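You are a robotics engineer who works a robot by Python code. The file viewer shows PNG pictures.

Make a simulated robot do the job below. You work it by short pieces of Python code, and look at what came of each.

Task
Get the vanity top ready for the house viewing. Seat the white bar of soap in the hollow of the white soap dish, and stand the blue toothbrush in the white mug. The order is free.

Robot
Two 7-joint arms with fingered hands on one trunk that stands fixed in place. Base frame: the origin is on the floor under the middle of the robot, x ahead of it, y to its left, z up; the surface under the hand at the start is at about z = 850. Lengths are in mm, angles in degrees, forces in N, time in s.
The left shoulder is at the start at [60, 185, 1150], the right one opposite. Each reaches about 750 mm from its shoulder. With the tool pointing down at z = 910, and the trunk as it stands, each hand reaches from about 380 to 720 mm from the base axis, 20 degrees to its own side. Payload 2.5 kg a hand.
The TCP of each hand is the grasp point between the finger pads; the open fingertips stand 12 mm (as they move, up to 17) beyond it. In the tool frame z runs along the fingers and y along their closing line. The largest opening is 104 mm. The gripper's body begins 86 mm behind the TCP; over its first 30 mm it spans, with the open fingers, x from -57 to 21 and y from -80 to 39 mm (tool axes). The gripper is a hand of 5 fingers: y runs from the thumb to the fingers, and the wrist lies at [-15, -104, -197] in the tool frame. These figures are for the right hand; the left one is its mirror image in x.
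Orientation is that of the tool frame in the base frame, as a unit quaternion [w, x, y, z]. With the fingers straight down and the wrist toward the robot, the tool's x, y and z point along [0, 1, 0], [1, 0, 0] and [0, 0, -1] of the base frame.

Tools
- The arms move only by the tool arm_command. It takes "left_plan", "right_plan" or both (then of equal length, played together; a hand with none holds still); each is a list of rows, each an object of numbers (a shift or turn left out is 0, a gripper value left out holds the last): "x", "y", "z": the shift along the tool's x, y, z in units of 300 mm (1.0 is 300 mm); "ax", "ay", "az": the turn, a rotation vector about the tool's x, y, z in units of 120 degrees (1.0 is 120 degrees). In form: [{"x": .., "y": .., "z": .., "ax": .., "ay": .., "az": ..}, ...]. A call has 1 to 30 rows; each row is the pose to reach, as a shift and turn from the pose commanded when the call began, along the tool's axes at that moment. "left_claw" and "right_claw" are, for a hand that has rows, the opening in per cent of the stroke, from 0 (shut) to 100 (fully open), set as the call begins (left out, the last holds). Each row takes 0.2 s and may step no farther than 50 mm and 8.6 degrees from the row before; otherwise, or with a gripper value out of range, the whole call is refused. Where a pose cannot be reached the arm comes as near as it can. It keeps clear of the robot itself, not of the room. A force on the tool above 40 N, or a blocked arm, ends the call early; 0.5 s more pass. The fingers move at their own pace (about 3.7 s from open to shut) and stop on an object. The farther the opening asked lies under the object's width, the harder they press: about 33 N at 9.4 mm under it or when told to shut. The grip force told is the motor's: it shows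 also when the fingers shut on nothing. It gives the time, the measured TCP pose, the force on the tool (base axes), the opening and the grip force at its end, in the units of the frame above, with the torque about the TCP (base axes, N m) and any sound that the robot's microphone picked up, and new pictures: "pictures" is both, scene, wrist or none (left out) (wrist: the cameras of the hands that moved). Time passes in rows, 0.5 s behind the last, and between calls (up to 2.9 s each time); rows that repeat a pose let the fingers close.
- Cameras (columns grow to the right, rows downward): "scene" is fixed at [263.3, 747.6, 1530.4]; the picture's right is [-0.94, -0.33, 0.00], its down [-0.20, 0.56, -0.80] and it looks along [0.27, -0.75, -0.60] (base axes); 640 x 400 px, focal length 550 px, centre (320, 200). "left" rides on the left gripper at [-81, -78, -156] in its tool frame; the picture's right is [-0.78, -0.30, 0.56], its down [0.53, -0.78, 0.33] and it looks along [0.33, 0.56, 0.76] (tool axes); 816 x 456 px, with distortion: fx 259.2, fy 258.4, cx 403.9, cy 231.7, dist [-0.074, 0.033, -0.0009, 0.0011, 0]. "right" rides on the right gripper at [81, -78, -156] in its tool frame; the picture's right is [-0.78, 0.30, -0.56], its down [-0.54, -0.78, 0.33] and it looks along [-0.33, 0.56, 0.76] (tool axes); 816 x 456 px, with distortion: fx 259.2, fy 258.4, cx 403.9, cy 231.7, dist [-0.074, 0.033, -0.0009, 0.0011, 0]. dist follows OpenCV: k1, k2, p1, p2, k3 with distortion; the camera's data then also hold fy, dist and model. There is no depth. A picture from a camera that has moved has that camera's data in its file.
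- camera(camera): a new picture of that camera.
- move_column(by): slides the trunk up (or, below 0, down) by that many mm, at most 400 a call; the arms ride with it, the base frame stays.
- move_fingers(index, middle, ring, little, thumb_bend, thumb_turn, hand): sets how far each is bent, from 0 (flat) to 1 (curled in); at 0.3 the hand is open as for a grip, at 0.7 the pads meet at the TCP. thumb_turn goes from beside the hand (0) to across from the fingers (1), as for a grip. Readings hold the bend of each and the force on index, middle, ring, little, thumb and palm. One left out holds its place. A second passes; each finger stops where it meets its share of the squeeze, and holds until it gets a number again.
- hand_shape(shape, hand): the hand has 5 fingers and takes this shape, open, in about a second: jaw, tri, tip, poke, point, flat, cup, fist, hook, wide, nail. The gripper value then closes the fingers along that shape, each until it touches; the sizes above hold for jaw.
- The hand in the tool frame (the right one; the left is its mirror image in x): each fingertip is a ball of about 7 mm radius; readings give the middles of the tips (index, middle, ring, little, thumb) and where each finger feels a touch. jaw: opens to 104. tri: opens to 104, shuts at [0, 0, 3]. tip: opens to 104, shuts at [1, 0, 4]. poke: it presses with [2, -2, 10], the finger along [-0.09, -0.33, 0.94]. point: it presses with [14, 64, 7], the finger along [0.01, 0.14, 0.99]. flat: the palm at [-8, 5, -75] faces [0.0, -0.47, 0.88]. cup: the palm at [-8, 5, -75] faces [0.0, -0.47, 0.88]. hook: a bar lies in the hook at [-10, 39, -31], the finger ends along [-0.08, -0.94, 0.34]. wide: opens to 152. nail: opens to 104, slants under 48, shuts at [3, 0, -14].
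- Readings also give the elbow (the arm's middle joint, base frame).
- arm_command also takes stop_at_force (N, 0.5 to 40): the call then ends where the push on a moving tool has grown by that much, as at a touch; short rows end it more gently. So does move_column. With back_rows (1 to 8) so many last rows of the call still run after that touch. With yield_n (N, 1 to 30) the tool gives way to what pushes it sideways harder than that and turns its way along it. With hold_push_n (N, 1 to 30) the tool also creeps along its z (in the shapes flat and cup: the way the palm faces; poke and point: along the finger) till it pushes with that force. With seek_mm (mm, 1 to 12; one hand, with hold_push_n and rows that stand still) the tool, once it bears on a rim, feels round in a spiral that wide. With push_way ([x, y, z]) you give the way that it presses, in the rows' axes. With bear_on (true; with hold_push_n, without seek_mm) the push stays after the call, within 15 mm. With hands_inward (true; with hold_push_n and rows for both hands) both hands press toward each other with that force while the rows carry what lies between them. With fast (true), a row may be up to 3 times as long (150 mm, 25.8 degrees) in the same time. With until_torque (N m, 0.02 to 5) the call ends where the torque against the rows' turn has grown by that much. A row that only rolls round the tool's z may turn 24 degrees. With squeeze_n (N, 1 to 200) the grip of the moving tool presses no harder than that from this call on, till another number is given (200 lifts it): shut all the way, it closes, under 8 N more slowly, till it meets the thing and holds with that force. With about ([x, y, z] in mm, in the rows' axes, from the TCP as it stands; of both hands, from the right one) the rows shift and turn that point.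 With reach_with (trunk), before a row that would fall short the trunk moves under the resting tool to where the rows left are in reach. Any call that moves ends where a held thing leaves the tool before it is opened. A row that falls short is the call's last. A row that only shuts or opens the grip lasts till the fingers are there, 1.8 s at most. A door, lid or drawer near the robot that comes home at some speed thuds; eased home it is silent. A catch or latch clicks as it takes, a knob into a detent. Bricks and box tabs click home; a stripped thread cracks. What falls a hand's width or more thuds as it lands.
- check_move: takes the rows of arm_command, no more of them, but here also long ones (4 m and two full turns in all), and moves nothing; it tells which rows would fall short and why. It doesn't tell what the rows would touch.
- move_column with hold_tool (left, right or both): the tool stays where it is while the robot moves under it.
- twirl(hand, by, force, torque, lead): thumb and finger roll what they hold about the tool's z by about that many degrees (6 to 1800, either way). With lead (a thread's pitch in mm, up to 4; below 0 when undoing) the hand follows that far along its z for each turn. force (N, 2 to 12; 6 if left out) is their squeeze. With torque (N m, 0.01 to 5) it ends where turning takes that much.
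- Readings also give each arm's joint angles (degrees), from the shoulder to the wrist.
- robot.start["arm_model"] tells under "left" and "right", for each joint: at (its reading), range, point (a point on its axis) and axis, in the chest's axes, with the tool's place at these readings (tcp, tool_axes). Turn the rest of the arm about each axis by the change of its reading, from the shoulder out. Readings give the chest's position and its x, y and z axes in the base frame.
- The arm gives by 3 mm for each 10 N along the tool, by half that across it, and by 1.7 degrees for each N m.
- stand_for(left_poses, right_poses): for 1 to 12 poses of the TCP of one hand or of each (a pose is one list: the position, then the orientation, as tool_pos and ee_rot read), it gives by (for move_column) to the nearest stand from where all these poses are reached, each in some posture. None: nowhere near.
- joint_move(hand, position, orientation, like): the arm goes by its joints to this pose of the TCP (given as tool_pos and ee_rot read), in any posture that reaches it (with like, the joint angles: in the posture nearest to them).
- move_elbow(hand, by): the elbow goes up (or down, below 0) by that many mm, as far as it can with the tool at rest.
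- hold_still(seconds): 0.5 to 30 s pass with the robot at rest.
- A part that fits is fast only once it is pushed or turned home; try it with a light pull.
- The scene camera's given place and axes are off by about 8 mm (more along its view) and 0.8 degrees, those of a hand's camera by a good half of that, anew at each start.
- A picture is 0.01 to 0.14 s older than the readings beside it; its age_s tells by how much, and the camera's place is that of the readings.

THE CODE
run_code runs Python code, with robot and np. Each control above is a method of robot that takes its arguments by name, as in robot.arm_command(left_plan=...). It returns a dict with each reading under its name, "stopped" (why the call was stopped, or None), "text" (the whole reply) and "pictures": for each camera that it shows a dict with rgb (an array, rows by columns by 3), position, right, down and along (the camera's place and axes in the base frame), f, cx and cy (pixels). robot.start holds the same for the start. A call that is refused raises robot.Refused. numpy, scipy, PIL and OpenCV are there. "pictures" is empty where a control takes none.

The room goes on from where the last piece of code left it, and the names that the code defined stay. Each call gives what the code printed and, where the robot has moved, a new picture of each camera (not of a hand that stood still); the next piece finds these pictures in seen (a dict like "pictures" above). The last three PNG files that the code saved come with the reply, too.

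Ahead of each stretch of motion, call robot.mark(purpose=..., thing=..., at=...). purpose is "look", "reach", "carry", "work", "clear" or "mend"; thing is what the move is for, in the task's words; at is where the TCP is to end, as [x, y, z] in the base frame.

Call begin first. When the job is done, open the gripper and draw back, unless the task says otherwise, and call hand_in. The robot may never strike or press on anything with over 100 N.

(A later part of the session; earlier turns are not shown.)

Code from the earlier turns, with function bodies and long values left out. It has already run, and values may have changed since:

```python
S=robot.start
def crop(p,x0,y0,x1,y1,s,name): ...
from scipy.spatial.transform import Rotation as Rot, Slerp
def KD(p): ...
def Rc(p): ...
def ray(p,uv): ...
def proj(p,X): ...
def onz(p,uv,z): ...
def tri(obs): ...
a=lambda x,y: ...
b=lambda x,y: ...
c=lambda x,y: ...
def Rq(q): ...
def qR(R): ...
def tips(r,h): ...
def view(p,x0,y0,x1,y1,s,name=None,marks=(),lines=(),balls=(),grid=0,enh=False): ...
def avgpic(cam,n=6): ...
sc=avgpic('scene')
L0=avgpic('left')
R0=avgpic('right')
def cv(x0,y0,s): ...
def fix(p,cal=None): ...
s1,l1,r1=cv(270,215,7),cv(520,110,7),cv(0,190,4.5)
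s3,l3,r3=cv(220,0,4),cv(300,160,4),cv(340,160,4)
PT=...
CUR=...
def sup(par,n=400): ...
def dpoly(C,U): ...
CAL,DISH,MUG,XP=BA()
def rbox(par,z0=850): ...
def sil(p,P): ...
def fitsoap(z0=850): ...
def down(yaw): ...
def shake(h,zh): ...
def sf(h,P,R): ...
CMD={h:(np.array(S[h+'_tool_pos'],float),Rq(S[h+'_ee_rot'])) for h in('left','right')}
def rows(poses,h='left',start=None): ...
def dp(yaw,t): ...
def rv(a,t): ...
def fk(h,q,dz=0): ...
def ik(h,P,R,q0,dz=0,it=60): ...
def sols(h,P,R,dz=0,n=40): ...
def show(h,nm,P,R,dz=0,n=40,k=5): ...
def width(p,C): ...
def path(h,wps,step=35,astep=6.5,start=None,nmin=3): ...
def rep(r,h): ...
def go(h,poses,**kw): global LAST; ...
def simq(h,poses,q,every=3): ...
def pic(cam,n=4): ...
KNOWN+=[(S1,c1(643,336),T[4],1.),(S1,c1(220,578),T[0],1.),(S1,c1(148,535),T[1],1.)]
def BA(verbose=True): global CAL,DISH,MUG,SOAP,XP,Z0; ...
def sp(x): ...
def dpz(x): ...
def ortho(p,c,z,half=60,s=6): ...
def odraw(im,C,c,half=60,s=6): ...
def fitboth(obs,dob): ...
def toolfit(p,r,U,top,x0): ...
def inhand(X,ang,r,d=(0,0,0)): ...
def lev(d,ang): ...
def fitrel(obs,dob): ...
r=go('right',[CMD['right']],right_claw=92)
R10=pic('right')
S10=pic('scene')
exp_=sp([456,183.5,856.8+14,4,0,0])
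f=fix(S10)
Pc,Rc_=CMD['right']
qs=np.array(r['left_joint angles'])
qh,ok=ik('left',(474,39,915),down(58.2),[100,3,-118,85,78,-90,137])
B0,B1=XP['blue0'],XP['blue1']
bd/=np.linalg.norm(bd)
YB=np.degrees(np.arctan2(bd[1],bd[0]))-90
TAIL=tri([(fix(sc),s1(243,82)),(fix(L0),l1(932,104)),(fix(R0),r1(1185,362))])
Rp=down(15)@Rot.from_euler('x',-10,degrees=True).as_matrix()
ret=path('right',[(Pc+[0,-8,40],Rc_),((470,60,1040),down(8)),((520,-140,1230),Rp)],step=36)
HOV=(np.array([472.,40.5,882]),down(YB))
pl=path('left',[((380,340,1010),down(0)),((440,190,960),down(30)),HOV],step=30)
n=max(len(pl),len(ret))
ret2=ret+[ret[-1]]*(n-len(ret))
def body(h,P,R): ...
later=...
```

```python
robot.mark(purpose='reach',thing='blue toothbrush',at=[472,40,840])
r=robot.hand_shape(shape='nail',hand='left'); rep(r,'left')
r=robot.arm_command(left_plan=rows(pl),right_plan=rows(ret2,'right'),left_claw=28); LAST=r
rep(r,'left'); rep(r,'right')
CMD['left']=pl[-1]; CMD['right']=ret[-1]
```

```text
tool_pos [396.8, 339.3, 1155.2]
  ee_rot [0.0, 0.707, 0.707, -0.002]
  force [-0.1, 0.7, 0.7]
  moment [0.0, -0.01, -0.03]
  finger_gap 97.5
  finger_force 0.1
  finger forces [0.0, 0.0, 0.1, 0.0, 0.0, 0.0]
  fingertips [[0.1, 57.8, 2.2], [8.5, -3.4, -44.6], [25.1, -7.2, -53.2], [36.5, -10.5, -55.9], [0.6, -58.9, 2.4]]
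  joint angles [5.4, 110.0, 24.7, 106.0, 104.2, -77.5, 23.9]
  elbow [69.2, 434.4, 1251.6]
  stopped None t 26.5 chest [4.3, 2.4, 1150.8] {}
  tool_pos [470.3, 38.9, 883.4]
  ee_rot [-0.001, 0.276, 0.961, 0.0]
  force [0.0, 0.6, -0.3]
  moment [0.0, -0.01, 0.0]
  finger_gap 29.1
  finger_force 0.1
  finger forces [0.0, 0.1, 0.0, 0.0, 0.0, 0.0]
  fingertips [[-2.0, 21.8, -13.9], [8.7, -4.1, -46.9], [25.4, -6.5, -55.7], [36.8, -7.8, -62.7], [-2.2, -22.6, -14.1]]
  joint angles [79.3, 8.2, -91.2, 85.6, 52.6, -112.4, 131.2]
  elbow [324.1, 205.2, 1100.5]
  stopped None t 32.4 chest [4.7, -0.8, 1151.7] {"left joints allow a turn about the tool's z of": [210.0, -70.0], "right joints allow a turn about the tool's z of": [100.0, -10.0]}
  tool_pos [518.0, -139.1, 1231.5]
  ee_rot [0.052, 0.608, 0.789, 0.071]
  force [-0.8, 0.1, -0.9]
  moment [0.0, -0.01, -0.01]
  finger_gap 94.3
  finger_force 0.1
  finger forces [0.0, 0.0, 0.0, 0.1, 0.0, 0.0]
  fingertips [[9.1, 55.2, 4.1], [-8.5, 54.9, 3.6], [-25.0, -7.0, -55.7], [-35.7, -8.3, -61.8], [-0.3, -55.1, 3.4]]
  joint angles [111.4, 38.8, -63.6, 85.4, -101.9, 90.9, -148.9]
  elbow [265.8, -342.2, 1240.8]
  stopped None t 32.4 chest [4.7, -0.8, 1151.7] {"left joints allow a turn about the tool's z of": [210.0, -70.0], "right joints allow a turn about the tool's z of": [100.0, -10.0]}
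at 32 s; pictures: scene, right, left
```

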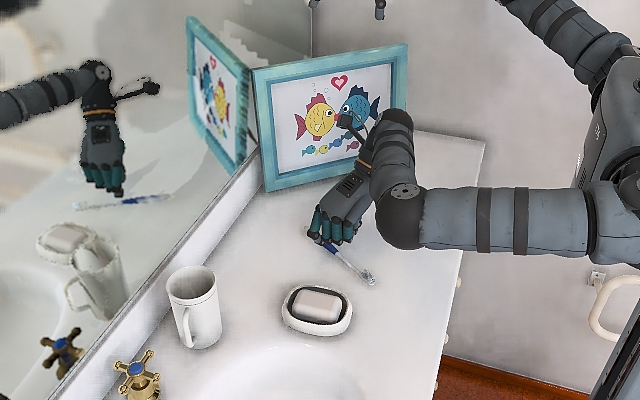

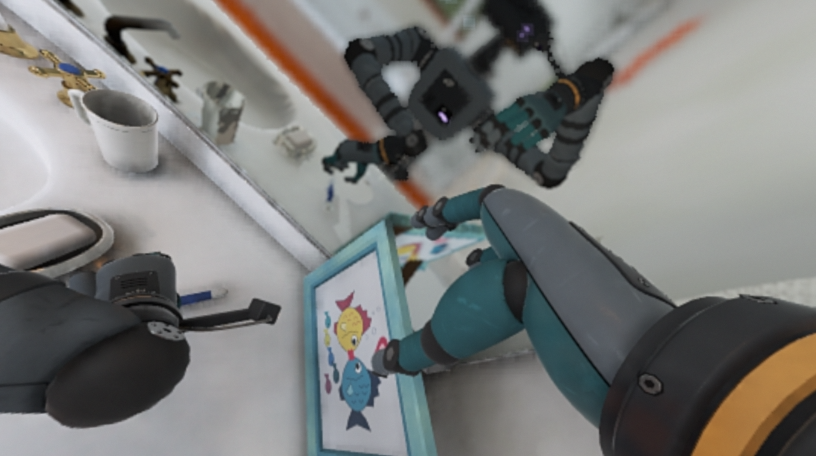

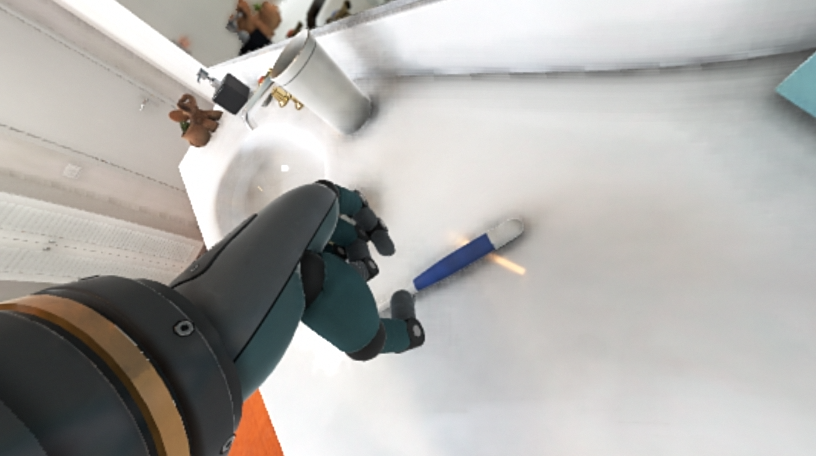

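```python
L11=pic('left'); S11=pic('scene'); R11=pic('right'); r_11=r; T=tips(r,'left')
view(fix(L11),330,190,540,360,6,'a.png',balls=T[[0,4]],marks=[B0,B1,TAIL[0]])
view(fix(S11),290,190,390,295,9,'b.png',balls=T[[0,4]],marks=[B1])
view(fix(L11),255,15,385,145,7,'c.png',lines=[sup([*MUG,MUG[3],0,2])],marks=[XP['tap']])
```

```text
at 32 s; pictures: a.png, b.png, c.png
```

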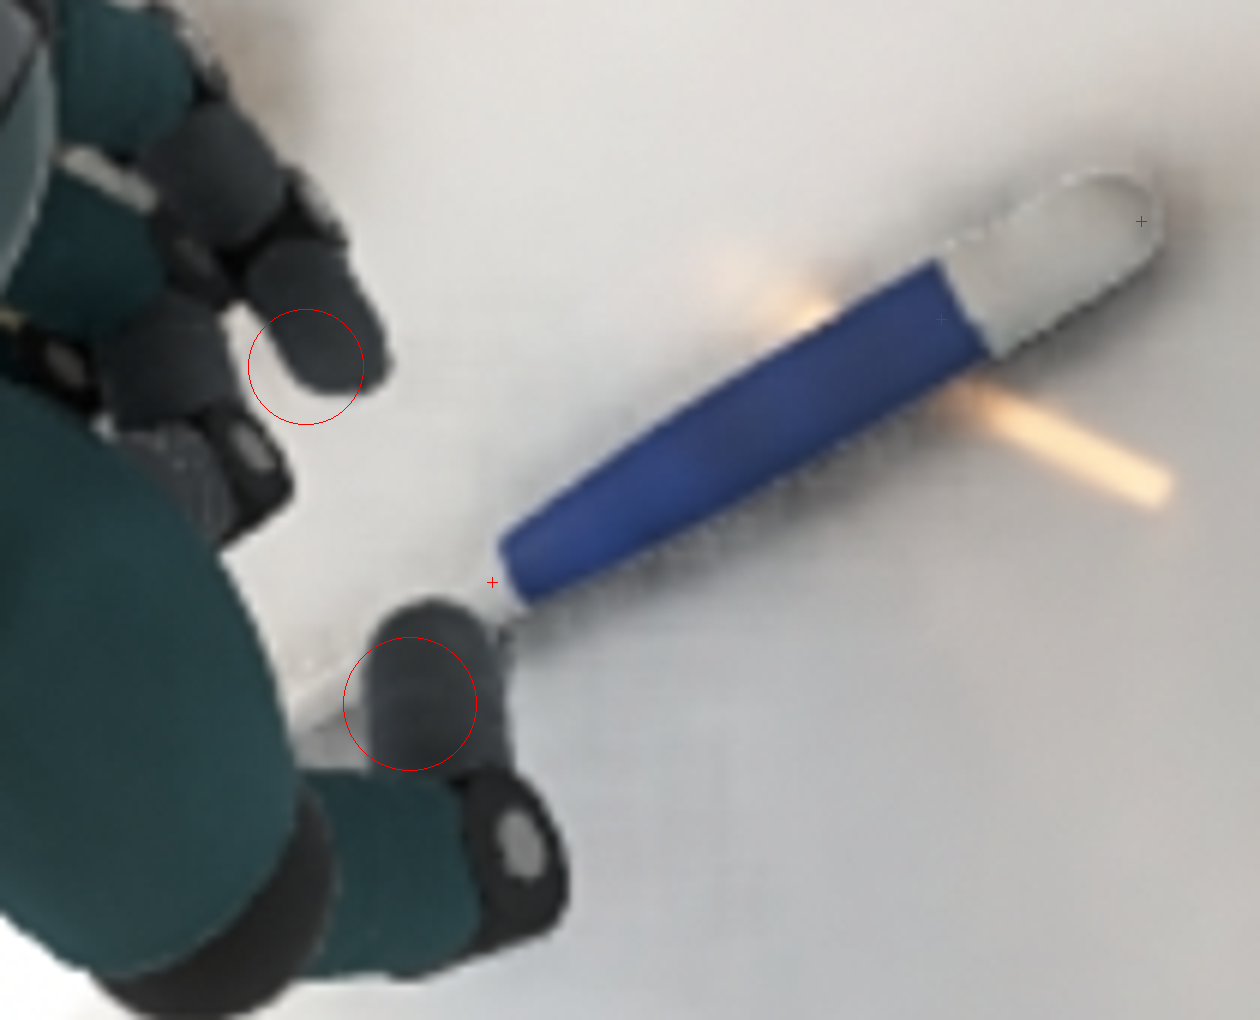

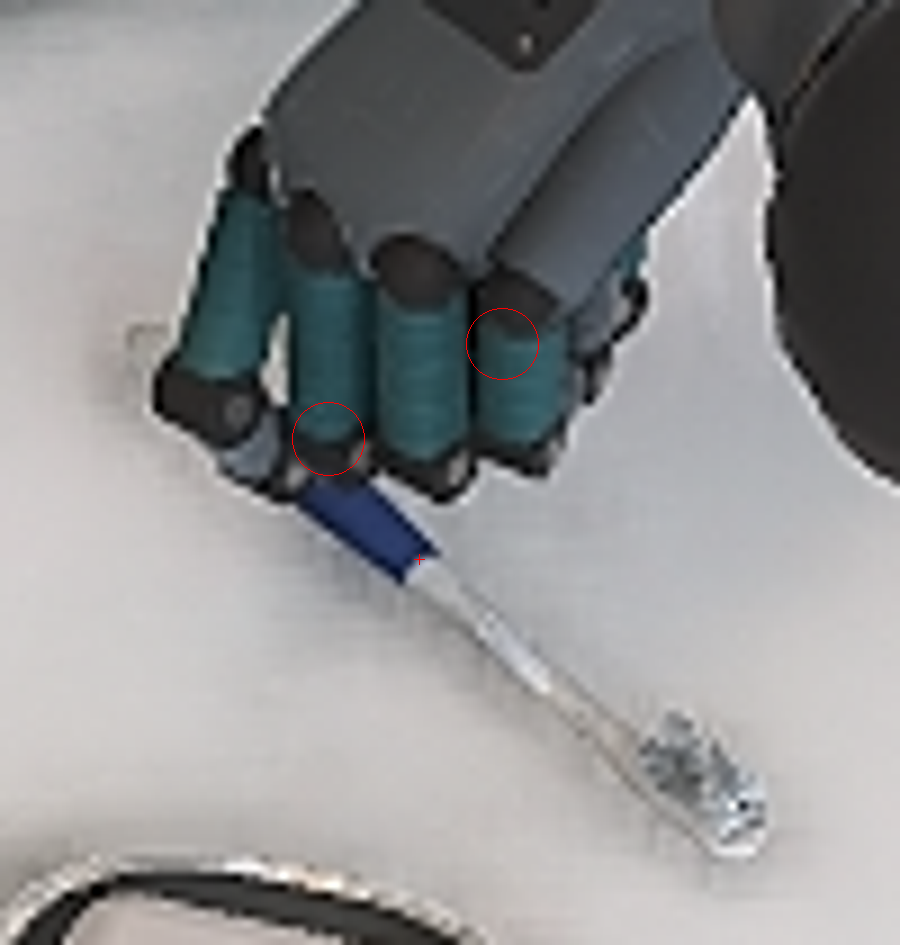

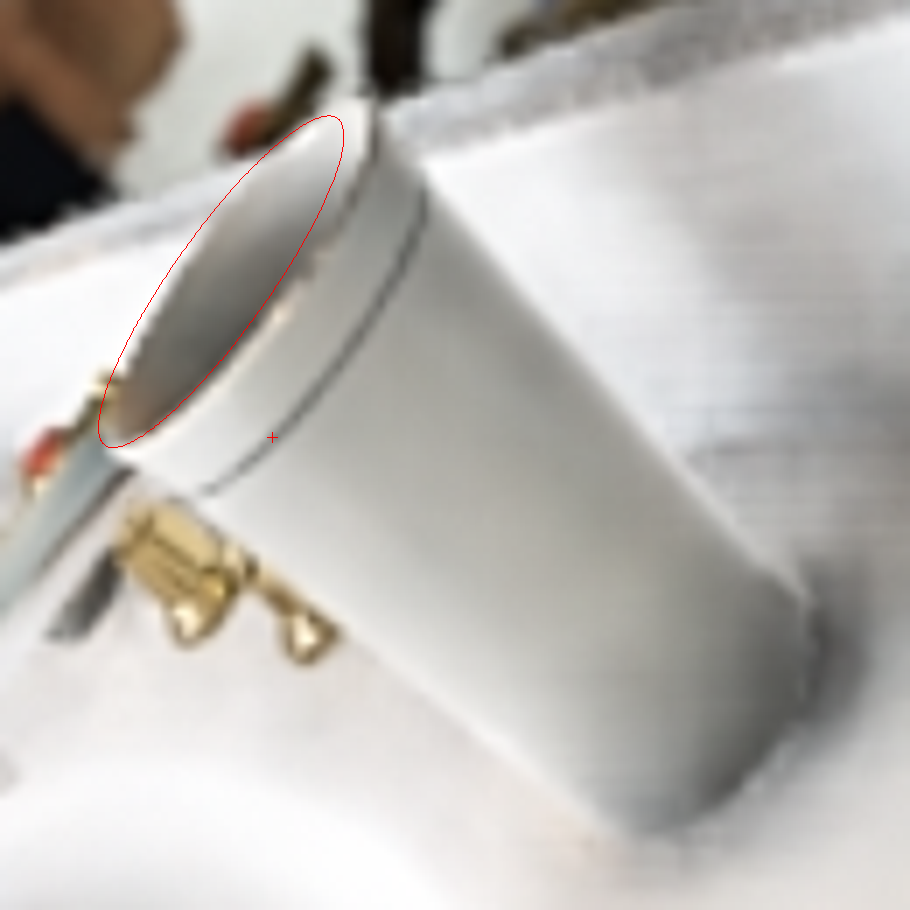

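```python
a11,c11=cv(330,190,6),cv(255,15,7)
PT['blue0'].append((L11,a11(958,310))); PT['blue1'].append((L11,a11(511,575)))
PT['tail']=[(sc,s1(243,82)),(L0,l1(932,104)),(R0,r1(1185,362)),(L11,a11(1158,195))]
KNOWN+=[(L11,a11(337,343),T[0],1.5),(L11,a11(434,668),T[4],1.5)]
T0=tips(S,'left'); KNOWN+=[(L0,l3(528,797),T0[4],1.5),(L0,l3(360,224),T0[0],1.5)]
CUR['mug'].append((L11,[c11(*u) for u in [(120,440),(190,400),(262,315),(325,220),(352,125),(290,140),(200,240),(130,350)]]))
BA()
B0,B1=XP['blue0'],XP['blue1']; bd=B1-B0; bd[2]=0; bd/=np.linalg.norm(bd); YB=np.degrees(np.arctan2(bd[1],bd[0]))-90; print(YB)
f=fix(L11); Pt,Rt=np.array(r['left_tool_pos']),Rq(r['left_ee_rot'])
for u,v in (((498,541),(527,604)),((690,403),(738,495)),((936,258),(990,352))):
    e=[(onz(f,a11(*w),855)-Pt)@Rt for w in(u,v)]; print(e,(e[0]+e[1])/2)
```

```text
cost 38.30075152885956 256 max 5.39352250597111
{'scene': array([ 4.99, -1.68, 10.97, -0.49,  0.51,  0.15]), 'left': array([ 1.48,  2.24, -1.75,  0.32,  0.52, -0.23]), 'right': array([-5.04,  0.39,  1.7 ,  0.39,  0.4 , -0.09])} 
   sd {'scene': array([2.71, 2.66, 2.28, 0.18, 0.17, 0.15]), 'left': array([0.74, 1.09, 1.14, 0.22, 0.13, 0.12]), 'right': array([0.93, 1.  , 0.82, 0.15, 0.09, 0.06])}
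[455.89 185.15 873.31  46.28  36.93   6.5    2.59] 
   sd [0.6  0.71 1.03 0.43 0.4  1.36 0.11]
[611.54 278.08 962.51  31.83] 
   sd [0.83 0.8  1.02 0.27]
[319.99 -21.44  53.27  74.29  47.52  27.79  10.52] 
   sd [0.63 0.61 0.65 1.11 1.03 1.79 1.5 ]
850.0708743373402 
   sd 1.387080843646747
{'blue0': array([526.31,   5.39, 858.35]), 'blue1': array([467.98,  42.04, 857.94]), 'tap': array([632.07, 399.03, 911.94]), 'eye': array([ 565.62, -203.88,  993.89]), 'frameUL': array([ 680.76, -107.82, 1110.27]), 'tail': array([548.33,  -8.53, 856.03])} 
   sd {'blue0': array([0.73, 0.74, 1.41]), 'blue1': array([0.67, 0.75, 1.01]), 'tap': array([1.35, 1.27, 1.47]), 'eye': array([1.66, 2.64, 3.14]), 'frameUL': array([2.18, 1.6 , 2.12]), 'tail': array([0.82, 0.74, 1.62])}
57.85699072629504
[array([ 5.1,  7.8, 28.4]), array([ 4.2, -2.5, 28.4])] [ 4.7  2.6 28.4]
[array([-28.6,  10.7,  28.3]), array([-29.2,  -4. ,  28.3])] [-28.9   3.4  28.3]
[array([-65.9,  10.2,  28.3]), array([-65.6,  -4.4,  28.3])] [-65.7   2.9  28.3]
at 32 s; pictures: none, as the robot has not moved
```

```python
Pc,Rc_=CMD['left']; sh=Rc_@np.array([1.5,3.0,0])
pp=[(Pc+sh*min(1,k/15)+[0,0,-k],Rc_) for k in (5,10,15,20,25,30,34,36.5,38.5,40,41.5,43,44.5)]
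r=go('left',pp,stop_at_force=2.5); print(tips(r,'left')[[0,4]])
L12=pic('left'); r_12=r; T=tips(r,'left')
view(fix(L12),330,170,540,360,6,'a.png',balls=T[[0,4]],marks=[B0,B1,XP['tail']])
```

```text
CMD taken from reading
  tool_pos [471.7, 42.7, 843.2]
  ee_rot [-0.001, 0.276, 0.961, 0.0]
  force [0.2, 0.2, -0.3]
  moment [0.02, -0.01, -0.01]
  finger_gap 29.4
  finger_force 0.1
  finger forces [0.2, 0.1, 0.0, 0.0, 0.0, 0.0]
  fingertips [[-2.0, 21.8, -13.9], [8.7, -4.1, -46.9], [25.4, -6.5, -55.7], [36.8, -7.8, -62.7], [-2.2, -22.6, -14.1]]
  joint angles [80.0, 7.4, -100.1, 83.1, 55.3, -104.4, 135.1]
  elbow [329.0, 201.1, 1101.4]
  stopped stopped in row 13 (left hand): the force on the tool changed by as much as was asked; the commanded pose now lies on the row's line, as far along as the tool got t 35.4 chest [4.9, -1.4, 1150.1] {"left joints allow a turn about the tool's z of": [100.0, -60.0], 'stopped in row 13 (left hand)': "the force on the tool changed by as much as was asked; the commanded pose now lies on the row's line, as far along as the tool got"}
[[485.   60.1 857.1]
 [461.6  22.4 857.3]]
at 35 s; pictures: scene, left, a.png
```

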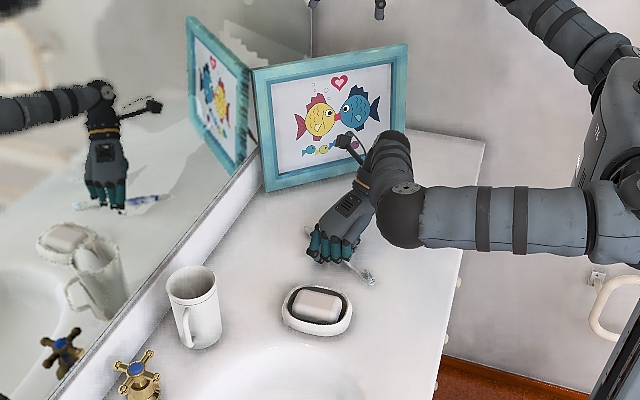

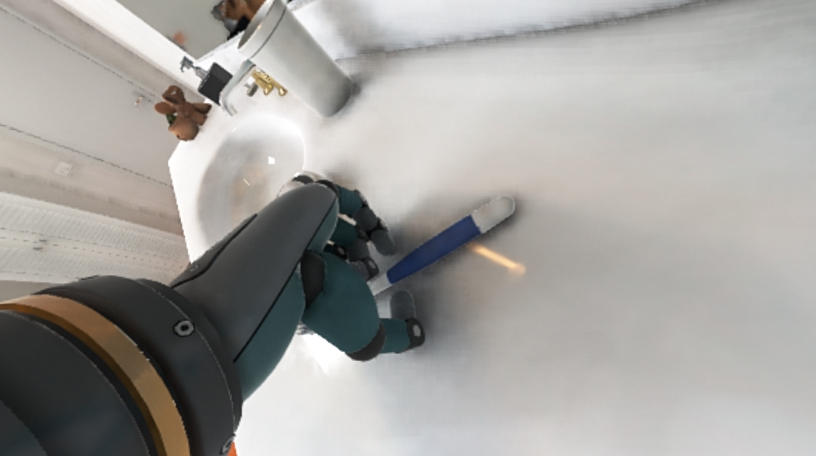

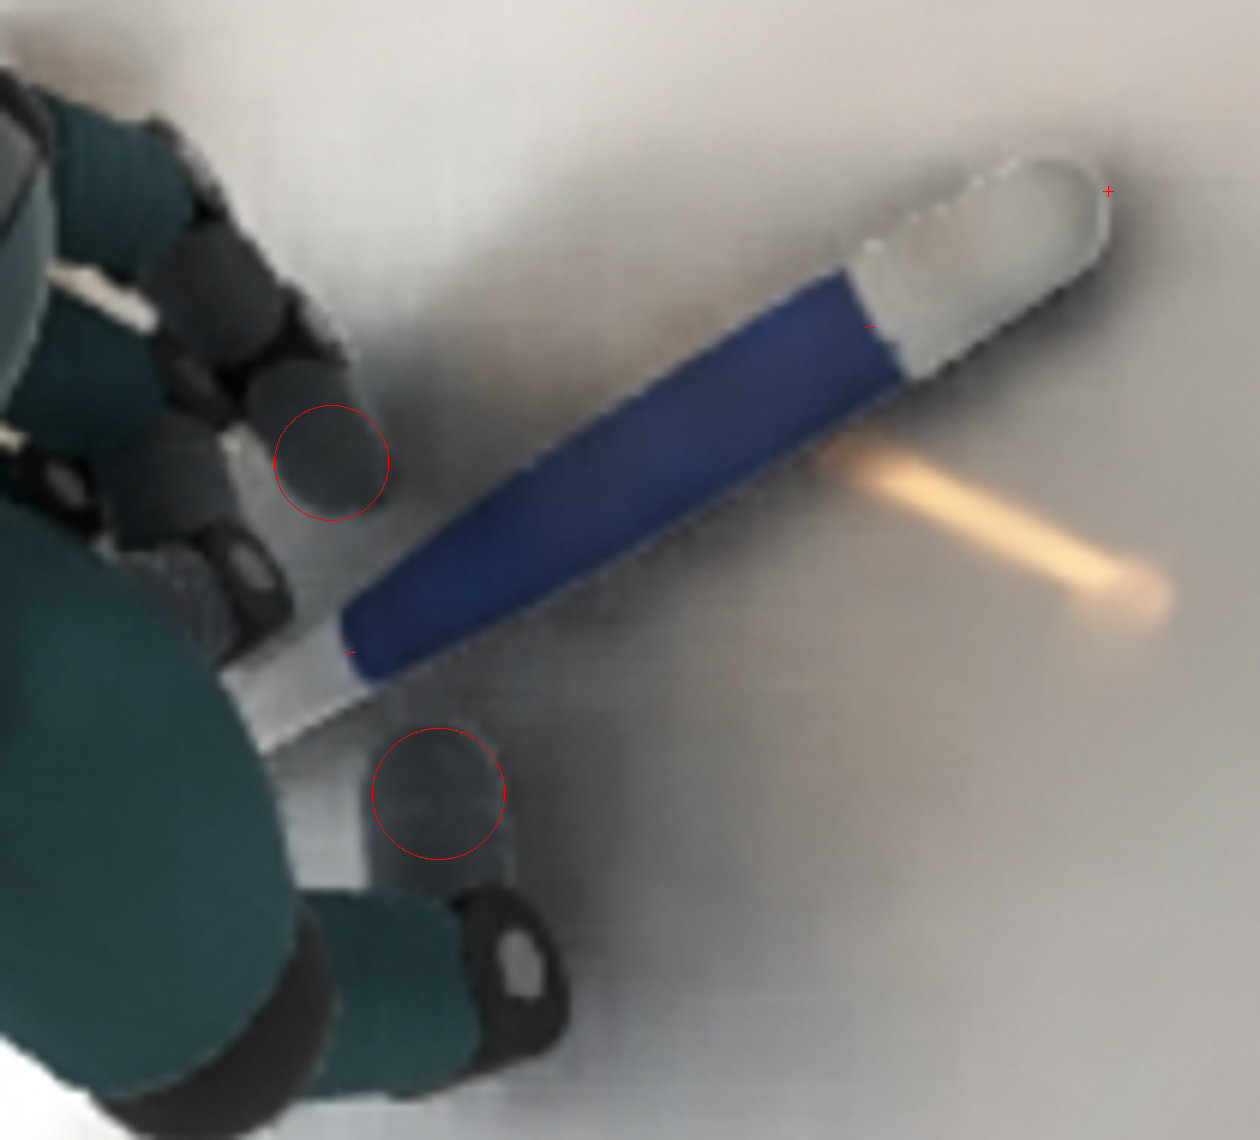

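```python
r=go('left',[CMD['left']]*5,left_claw=0,squeeze_n=6,hold_push_n=3); print(tips(r,'left')[[0,4]])
L13=pic('left'); r_13=r; T=tips(r,'left')
view(fix(L13),330,170,540,360,6,'a.png',balls=T[[0,4]],marks=[B0,B1,XP['tail']])
```

```text
CMD taken from reading
  tool_pos [471.6, 42.7, 842.7]
  ee_rot [0.0, 0.276, 0.961, 0.001]
  force [0.1, -0.4, 3.8]
  moment [-0.03, 0.03, 0.03]
  finger_gap 7.2
  finger_force 5.8
  finger forces [6.9, 0.0, 0.0, 0.0, 6.2, 0.0]
  fingertips [[-4.5, 9.1, -13.6], [9.1, -2.1, -58.3], [24.9, -5.5, -65.0], [37.1, -4.9, -70.9], [-3.1, -12.8, -15.2]]
  joint angles [79.8, 7.5, -100.1, 83.1, 55.1, -104.3, 135.1]
  elbow [323.9, 199.6, 1100.8]
  stopped None t 38.2 chest [4.5, -1.5, 1150.1] {'left_mean force': [0.49, -0.76, 3.9], 'left_touch': [[-4.1, 5.8, -12.1], None, None, None, [-2.8, -8.5, -12.9]], 'right_mean force': [-0.08, 0.15, 0.14], "left joints allow a turn about the tool's z of": [100.0, -60.0]}
[[480.2  48.  856.3]
 [467.4  30.2 857.9]]
at 38 s; pictures: scene, left, a.png
```

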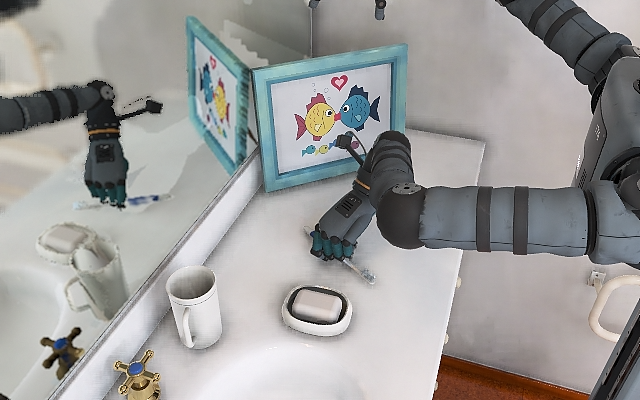

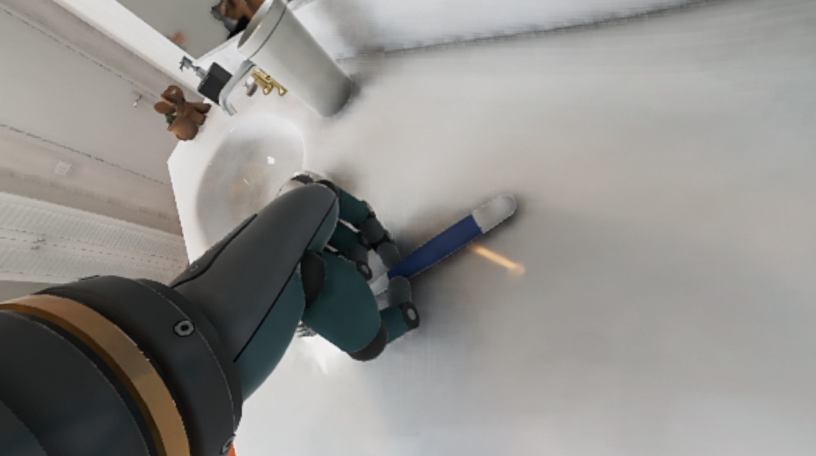

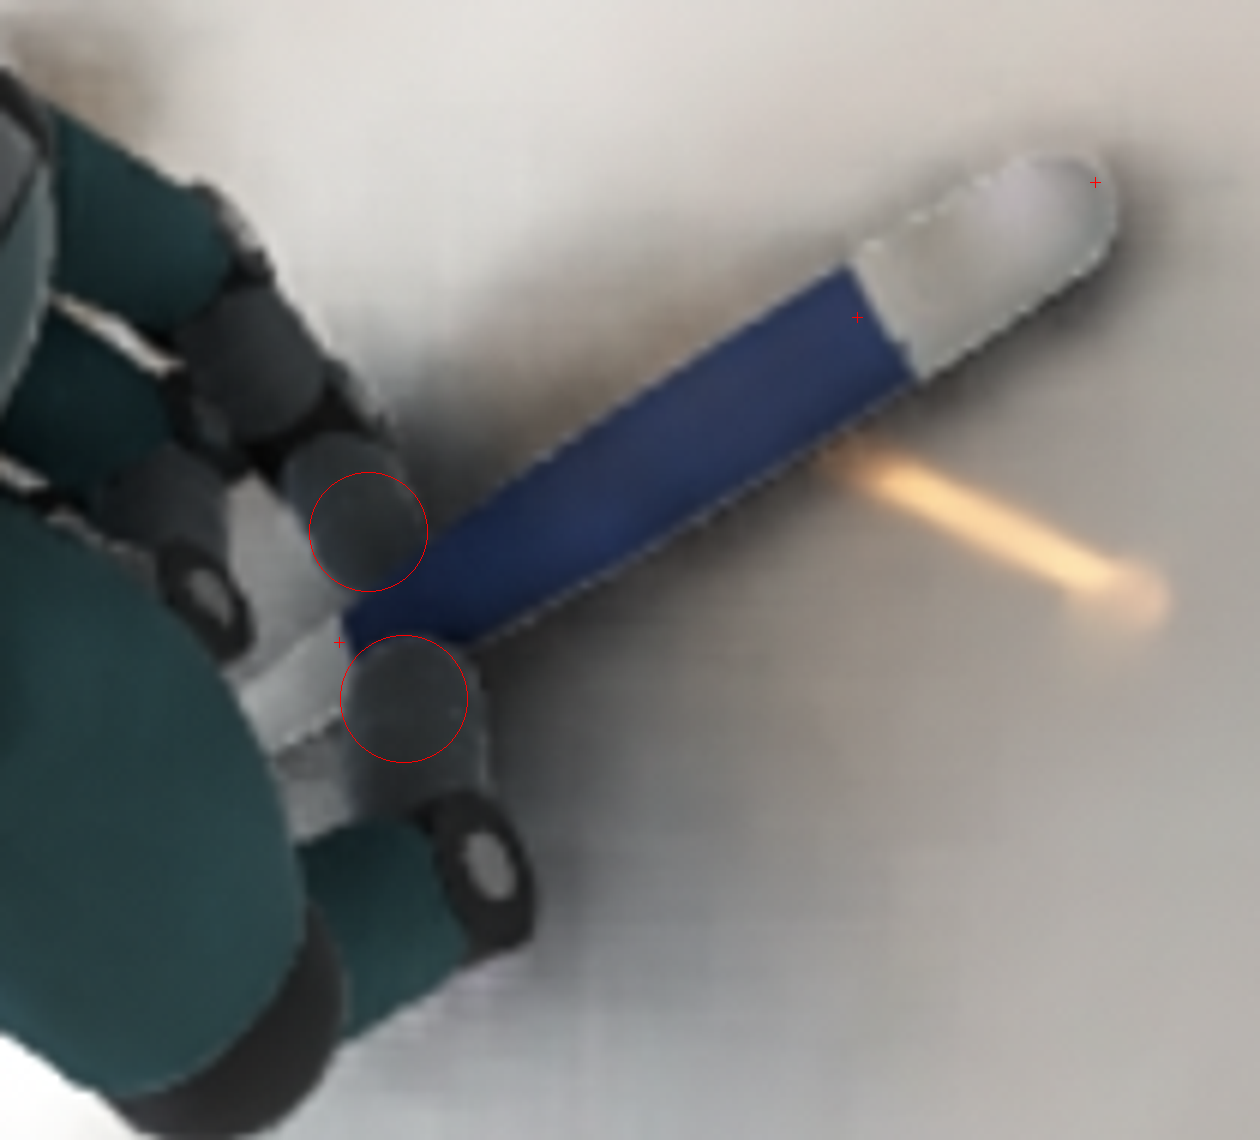

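```python
robot.mark(purpose='carry',thing='blue toothbrush',at=[617,293,972])
Pc,Rc_=CMD['left']
r=go('left',[(Pc+[0,0,k],Rc_) for k in (5,13,21,29)]); print(tips(r,'left')[[0,4]])
L14=pic('left'); S14=pic('scene'); r_14=r; T=tips(r,'left')
view(fix(L14),330,170,540,360,6,'a.png',balls=T[[0,4]])
view(fix(S14),290,190,390,295,9,'b.png')
```

```text
tool_pos [470.3, 41.9, 870.8]
  ee_rot [-0.001, 0.276, 0.961, 0.0]
  force [0.2, 0.1, 0.3]
  moment [0.01, -0.03, -0.02]
  finger_gap 6.3
  finger_force 5.5
  finger forces [4.4, 0.0, 0.0, 0.0, 3.9, 0.0]
  fingertips [[-3.7, 8.0, -13.6], [9.2, -2.5, -59.4], [24.9, -5.5, -65.0], [37.1, -4.9, -70.9], [-3.1, -12.8, -15.2]]
  joint angles [82.4, 8.3, -97.6, 85.3, 57.1, -107.5, 134.1]
  elbow [327.6, 204.2, 1109.3]
  stopped None t 39.5 chest [4.9, -1.3, 1150.1] {'left_touch': [[-3.4, 2.4, -11.6], None, None, None, [-2.5, -8.2, -11.5]], "left joints allow a turn about the tool's z of": [110.0, -70.0]}
[[477.7  46.7 884.4]
 [466.2  29.4 886. ]]
at 39 s; pictures: scene, left, a.png, b.png
```

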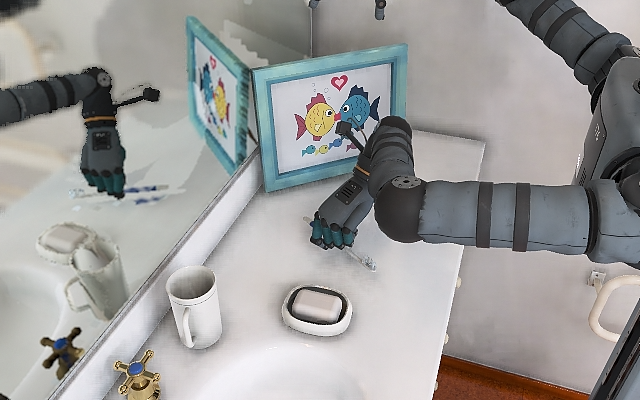

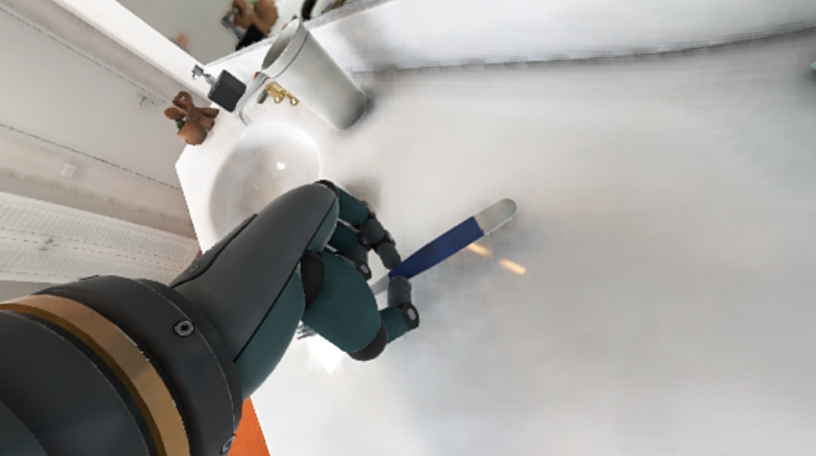

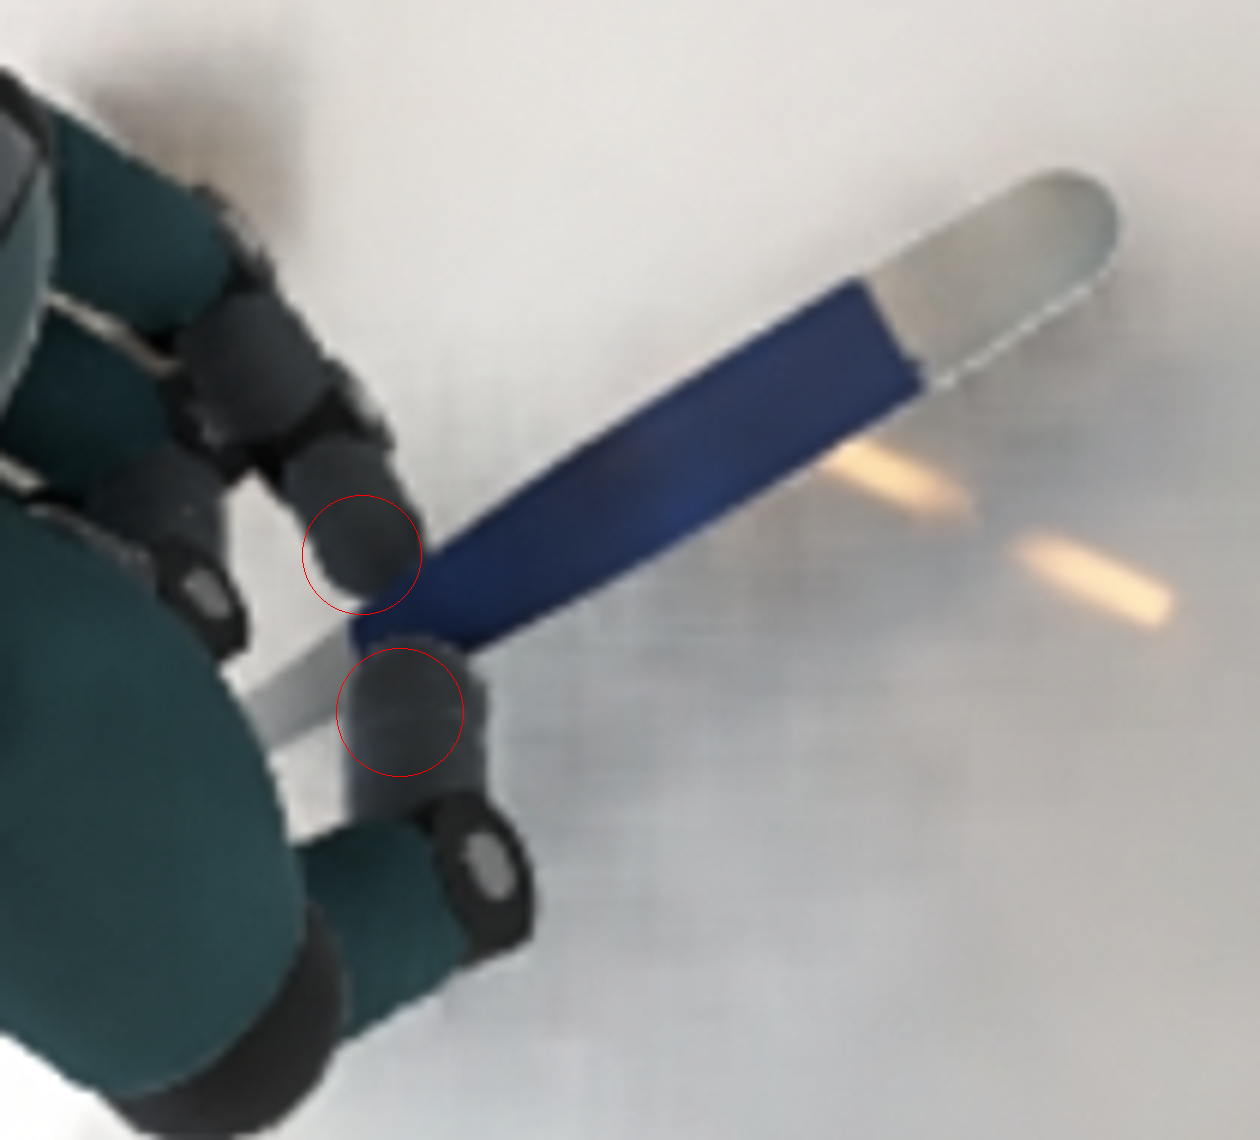

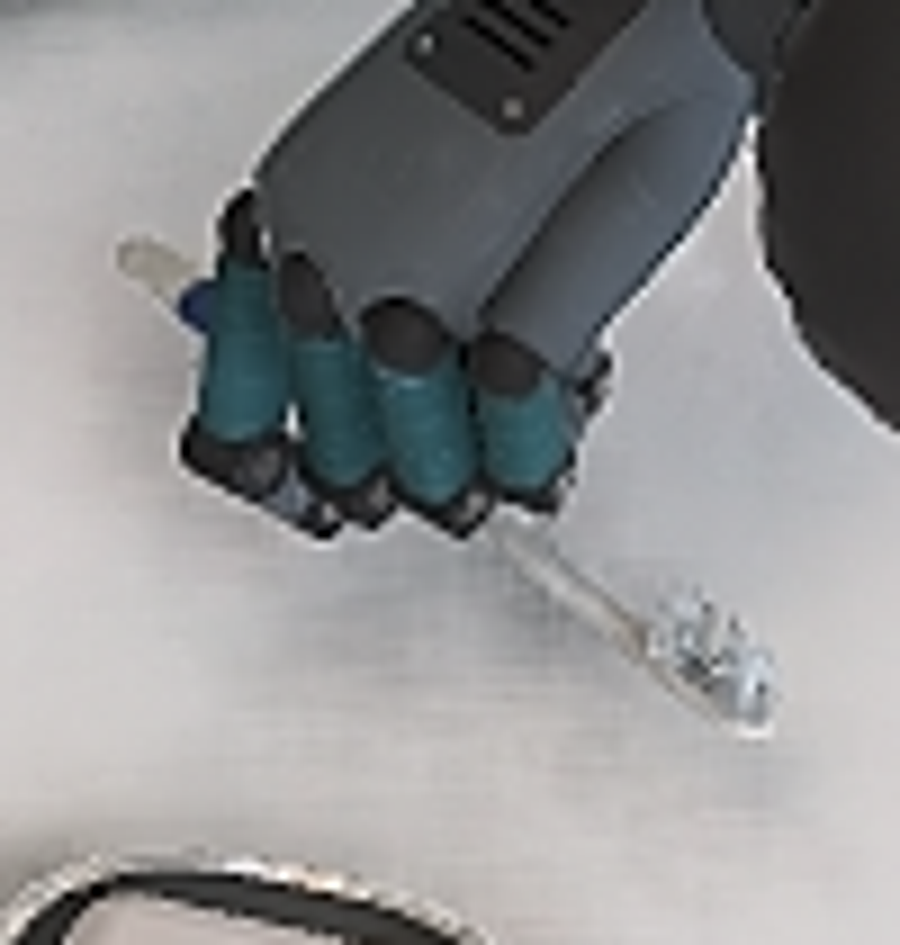

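```python
PIN=np.array([-3,-2.5,-11.5]); TL=np.array([-92,-2,-12.]); HD=np.array([98,-3,-12.])
YM=-20; zh=np.array([np.cos(np.radians(YM+90)),np.sin(np.radians(YM+90)),0]); MC=np.array(MUG[:3])
def attail(off,z,lean):
    R=dp(YM,90-lean); return (np.r_[MC[:2],z]+off*zh-R@TL,R)
ABV=attail(3,980,12); FIN=attail(-14,891.5,17)
pp=path('left',[((478,55,925),dp(54,6)),((512,115,1005),dp(35,28)),((570,215,1068),dp(5,57)),ABV],step=28,astep=5.5)
print(len(pp),ABV[0],FIN[0],FIN[0]+FIN[1]@PIN)
for P,R in pp[::2]+[pp[-1],FIN]: print('tail',(P+R@TL).round(),'head',(P+R@HD).round(),'cam',(P+R@[-81,-78,-156]).round(),'wrist',(P+R@[15,-104,-197]).round(),int(np.linalg.norm(body('left',P,R)[:,None]-body('right',*CMD['right'])[None],axis=2).min()))
simq('left',pp+[FIN],r['left_joint angles'],3)
print(robot.check_move(left_plan=rows(pp+[FIN]))['text'])
```

```text
21 [ 625.   309.2 1067.5] [621.8 300.3 976. ] [615.3 290.  976.5]
tail [549.  -8. 889.] head [388.  94. 891.] cam [ 500.  -67. 1033.] wrist [ 405.  -37. 1075.] 195
tail [551.  -2. 923.] head [397. 107. 941.] cam [ 509.  -66. 1068.] wrist [ 419.  -33. 1117.] 165
tail [555.  11. 951.] head [420. 136. 998.] cam [ 520.  -64. 1092.] wrist [ 441.  -27. 1155.] 145
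tail [559.  33. 968.] head [ 450.  168. 1046.] cam [ 529.  -54. 1103.] wrist [ 464.  -15. 1179.] 146
tail [562.  59. 980.] head [ 481.  196. 1084.] cam [ 528.  -41. 1105.] wrist [ 475.   -4. 1192.] 154
tail [565.  90. 993.] head [ 511.  220. 1121.] cam [ 521.  -21. 1105.] wrist [ 479.   10. 1199.] 167
tail [ 569.  127. 1000.] head [ 542.  243. 1148.] cam [ 513.    9. 1097.] wrist [ 480.   31. 1197.] 188
tail [577. 169. 995.] head [ 571.  265. 1159.] cam [ 504.   48. 1076.] wrist [ 477.   60. 1180.] 218
tail [590. 216. 987.] head [ 596.  288. 1163.] cam [ 496.   99. 1050.] wrist [ 468.  101. 1154.] 264
tail [606. 263. 982.] head [ 617.  310. 1165.] cam [ 494.  154. 1028.] wrist [ 463.  148. 1131.] 314
tail [613. 281. 980.] head [ 625.  318. 1166.] cam [ 494.  177. 1021.] wrist [ 462.  167. 1123.] 334
tail [613. 281. 980.] head [ 625.  318. 1166.] cam [ 494.  177. 1021.] wrist [ 462.  167. 1123.] 334
tail [607. 265. 892.] head [ 625.  317. 1073.] cam [489. 165. 944.] wrist [ 461.  163. 1048.] 361
[472.  44. 878.] [  83.    8.  -97.   84.   58. -107.  132.] True [ 327.  203. 1115.]
[482.  63. 943.] [  92.    8.  -95.   80.   64. -112.  114.] True [ 329.  203. 1157.]
[505. 104. 994.] [ 100.    8.  -98.   70.   65. -113.   86.] True [ 326.  200. 1191.]
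[ 530.  147. 1034.] [ 105.    8. -104.   68.   62. -110.   63.] True [ 321.  204. 1213.]
[ 557.  193. 1064.] [ 109.   12. -111.   71.   56. -103.   45.] True [ 315.  224. 1228.]
[ 587.  243. 1068.] [ 111.   20. -119.   81.   45.  -92.   36.] True [ 305.  262. 1232.]
[ 617.  296. 1068.] [ 112.   30. -128.   88.   29.  -78.   32.] True [ 288.  306. 1229.]
[622. 300. 976.] [ 101.   30. -131.   85.   21.  -73.   42.] True [ 298.  307. 1184.]
every row is in reach
left fingertips at the last pose, as now bent (base frame): [[623.0, 284.0, 976.0], [601.0, 250.0, 1001.0], [597.0, 250.0, 1018.0], [597.0, 248.0, 1032.0], [603.0, 290.0, 977.0]]
at 39 s; pictures: scene
```

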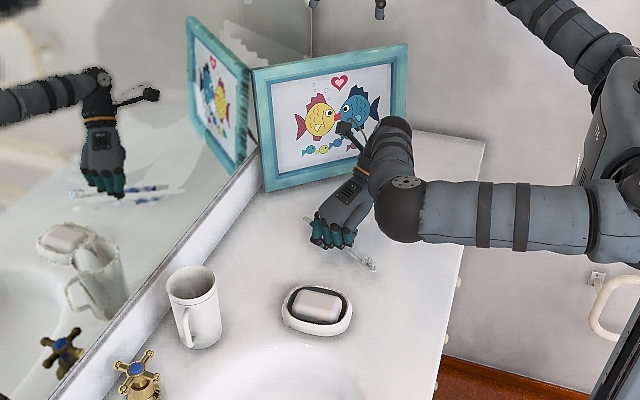

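```python
robot.mark(purpose='carry',thing='blue toothbrush',at=[float(v) for v in FIN[0]])
r=go('left',pp)
L15=pic('left'); S15=pic('scene'); R15=pic('right'); r_15=r
def brush(r): return np.array([TL,HD])@Rq(r['left_ee_rot']).T+r['left_tool_pos']
RIM=sup([*MUG,MUG[3],0,2])
view(fix(L15),330,80,680,360,3.5,'a.png',marks=brush(r)[:1],lines=[RIM])
view(fix(S15),100,130,320,360,4.5,'b.png',marks=brush(r),lines=[RIM])
```

```text
tool_pos [623.8, 308.7, 1067.6]
  ee_rot [-0.362, 0.635, 0.446, 0.516]
  force [-0.1, -0.5, -0.3]
  moment [0.01, -0.02, -0.03]
  finger_gap 6.5
  finger_force 6.3
  finger forces [4.6, 0.1, 0.1, 0.1, 4.2, 0.0]
  fingertips [[-3.7, 8.0, -13.6], [9.2, -2.5, -59.4], [24.9, -5.5, -65.0], [37.1, -4.9, -70.9], [-3.1, -12.8, -15.2]]
  joint angles [108.9, 35.5, -123.8, 90.8, 21.1, -77.4, 28.1]
  elbow [282.8, 328.3, 1215.7]
  stopped None t 44.6 chest [4.6, 0.7, 1151.1] {'left_touch': [[-3.5, 2.7, -11.5], None, None, None, [-2.6, -8.4, -12.1]], "left joints allow a turn about the tool's z of": [90.0, -100.0]}
at 45 s; pictures: scene, left, a.png, b.png
```

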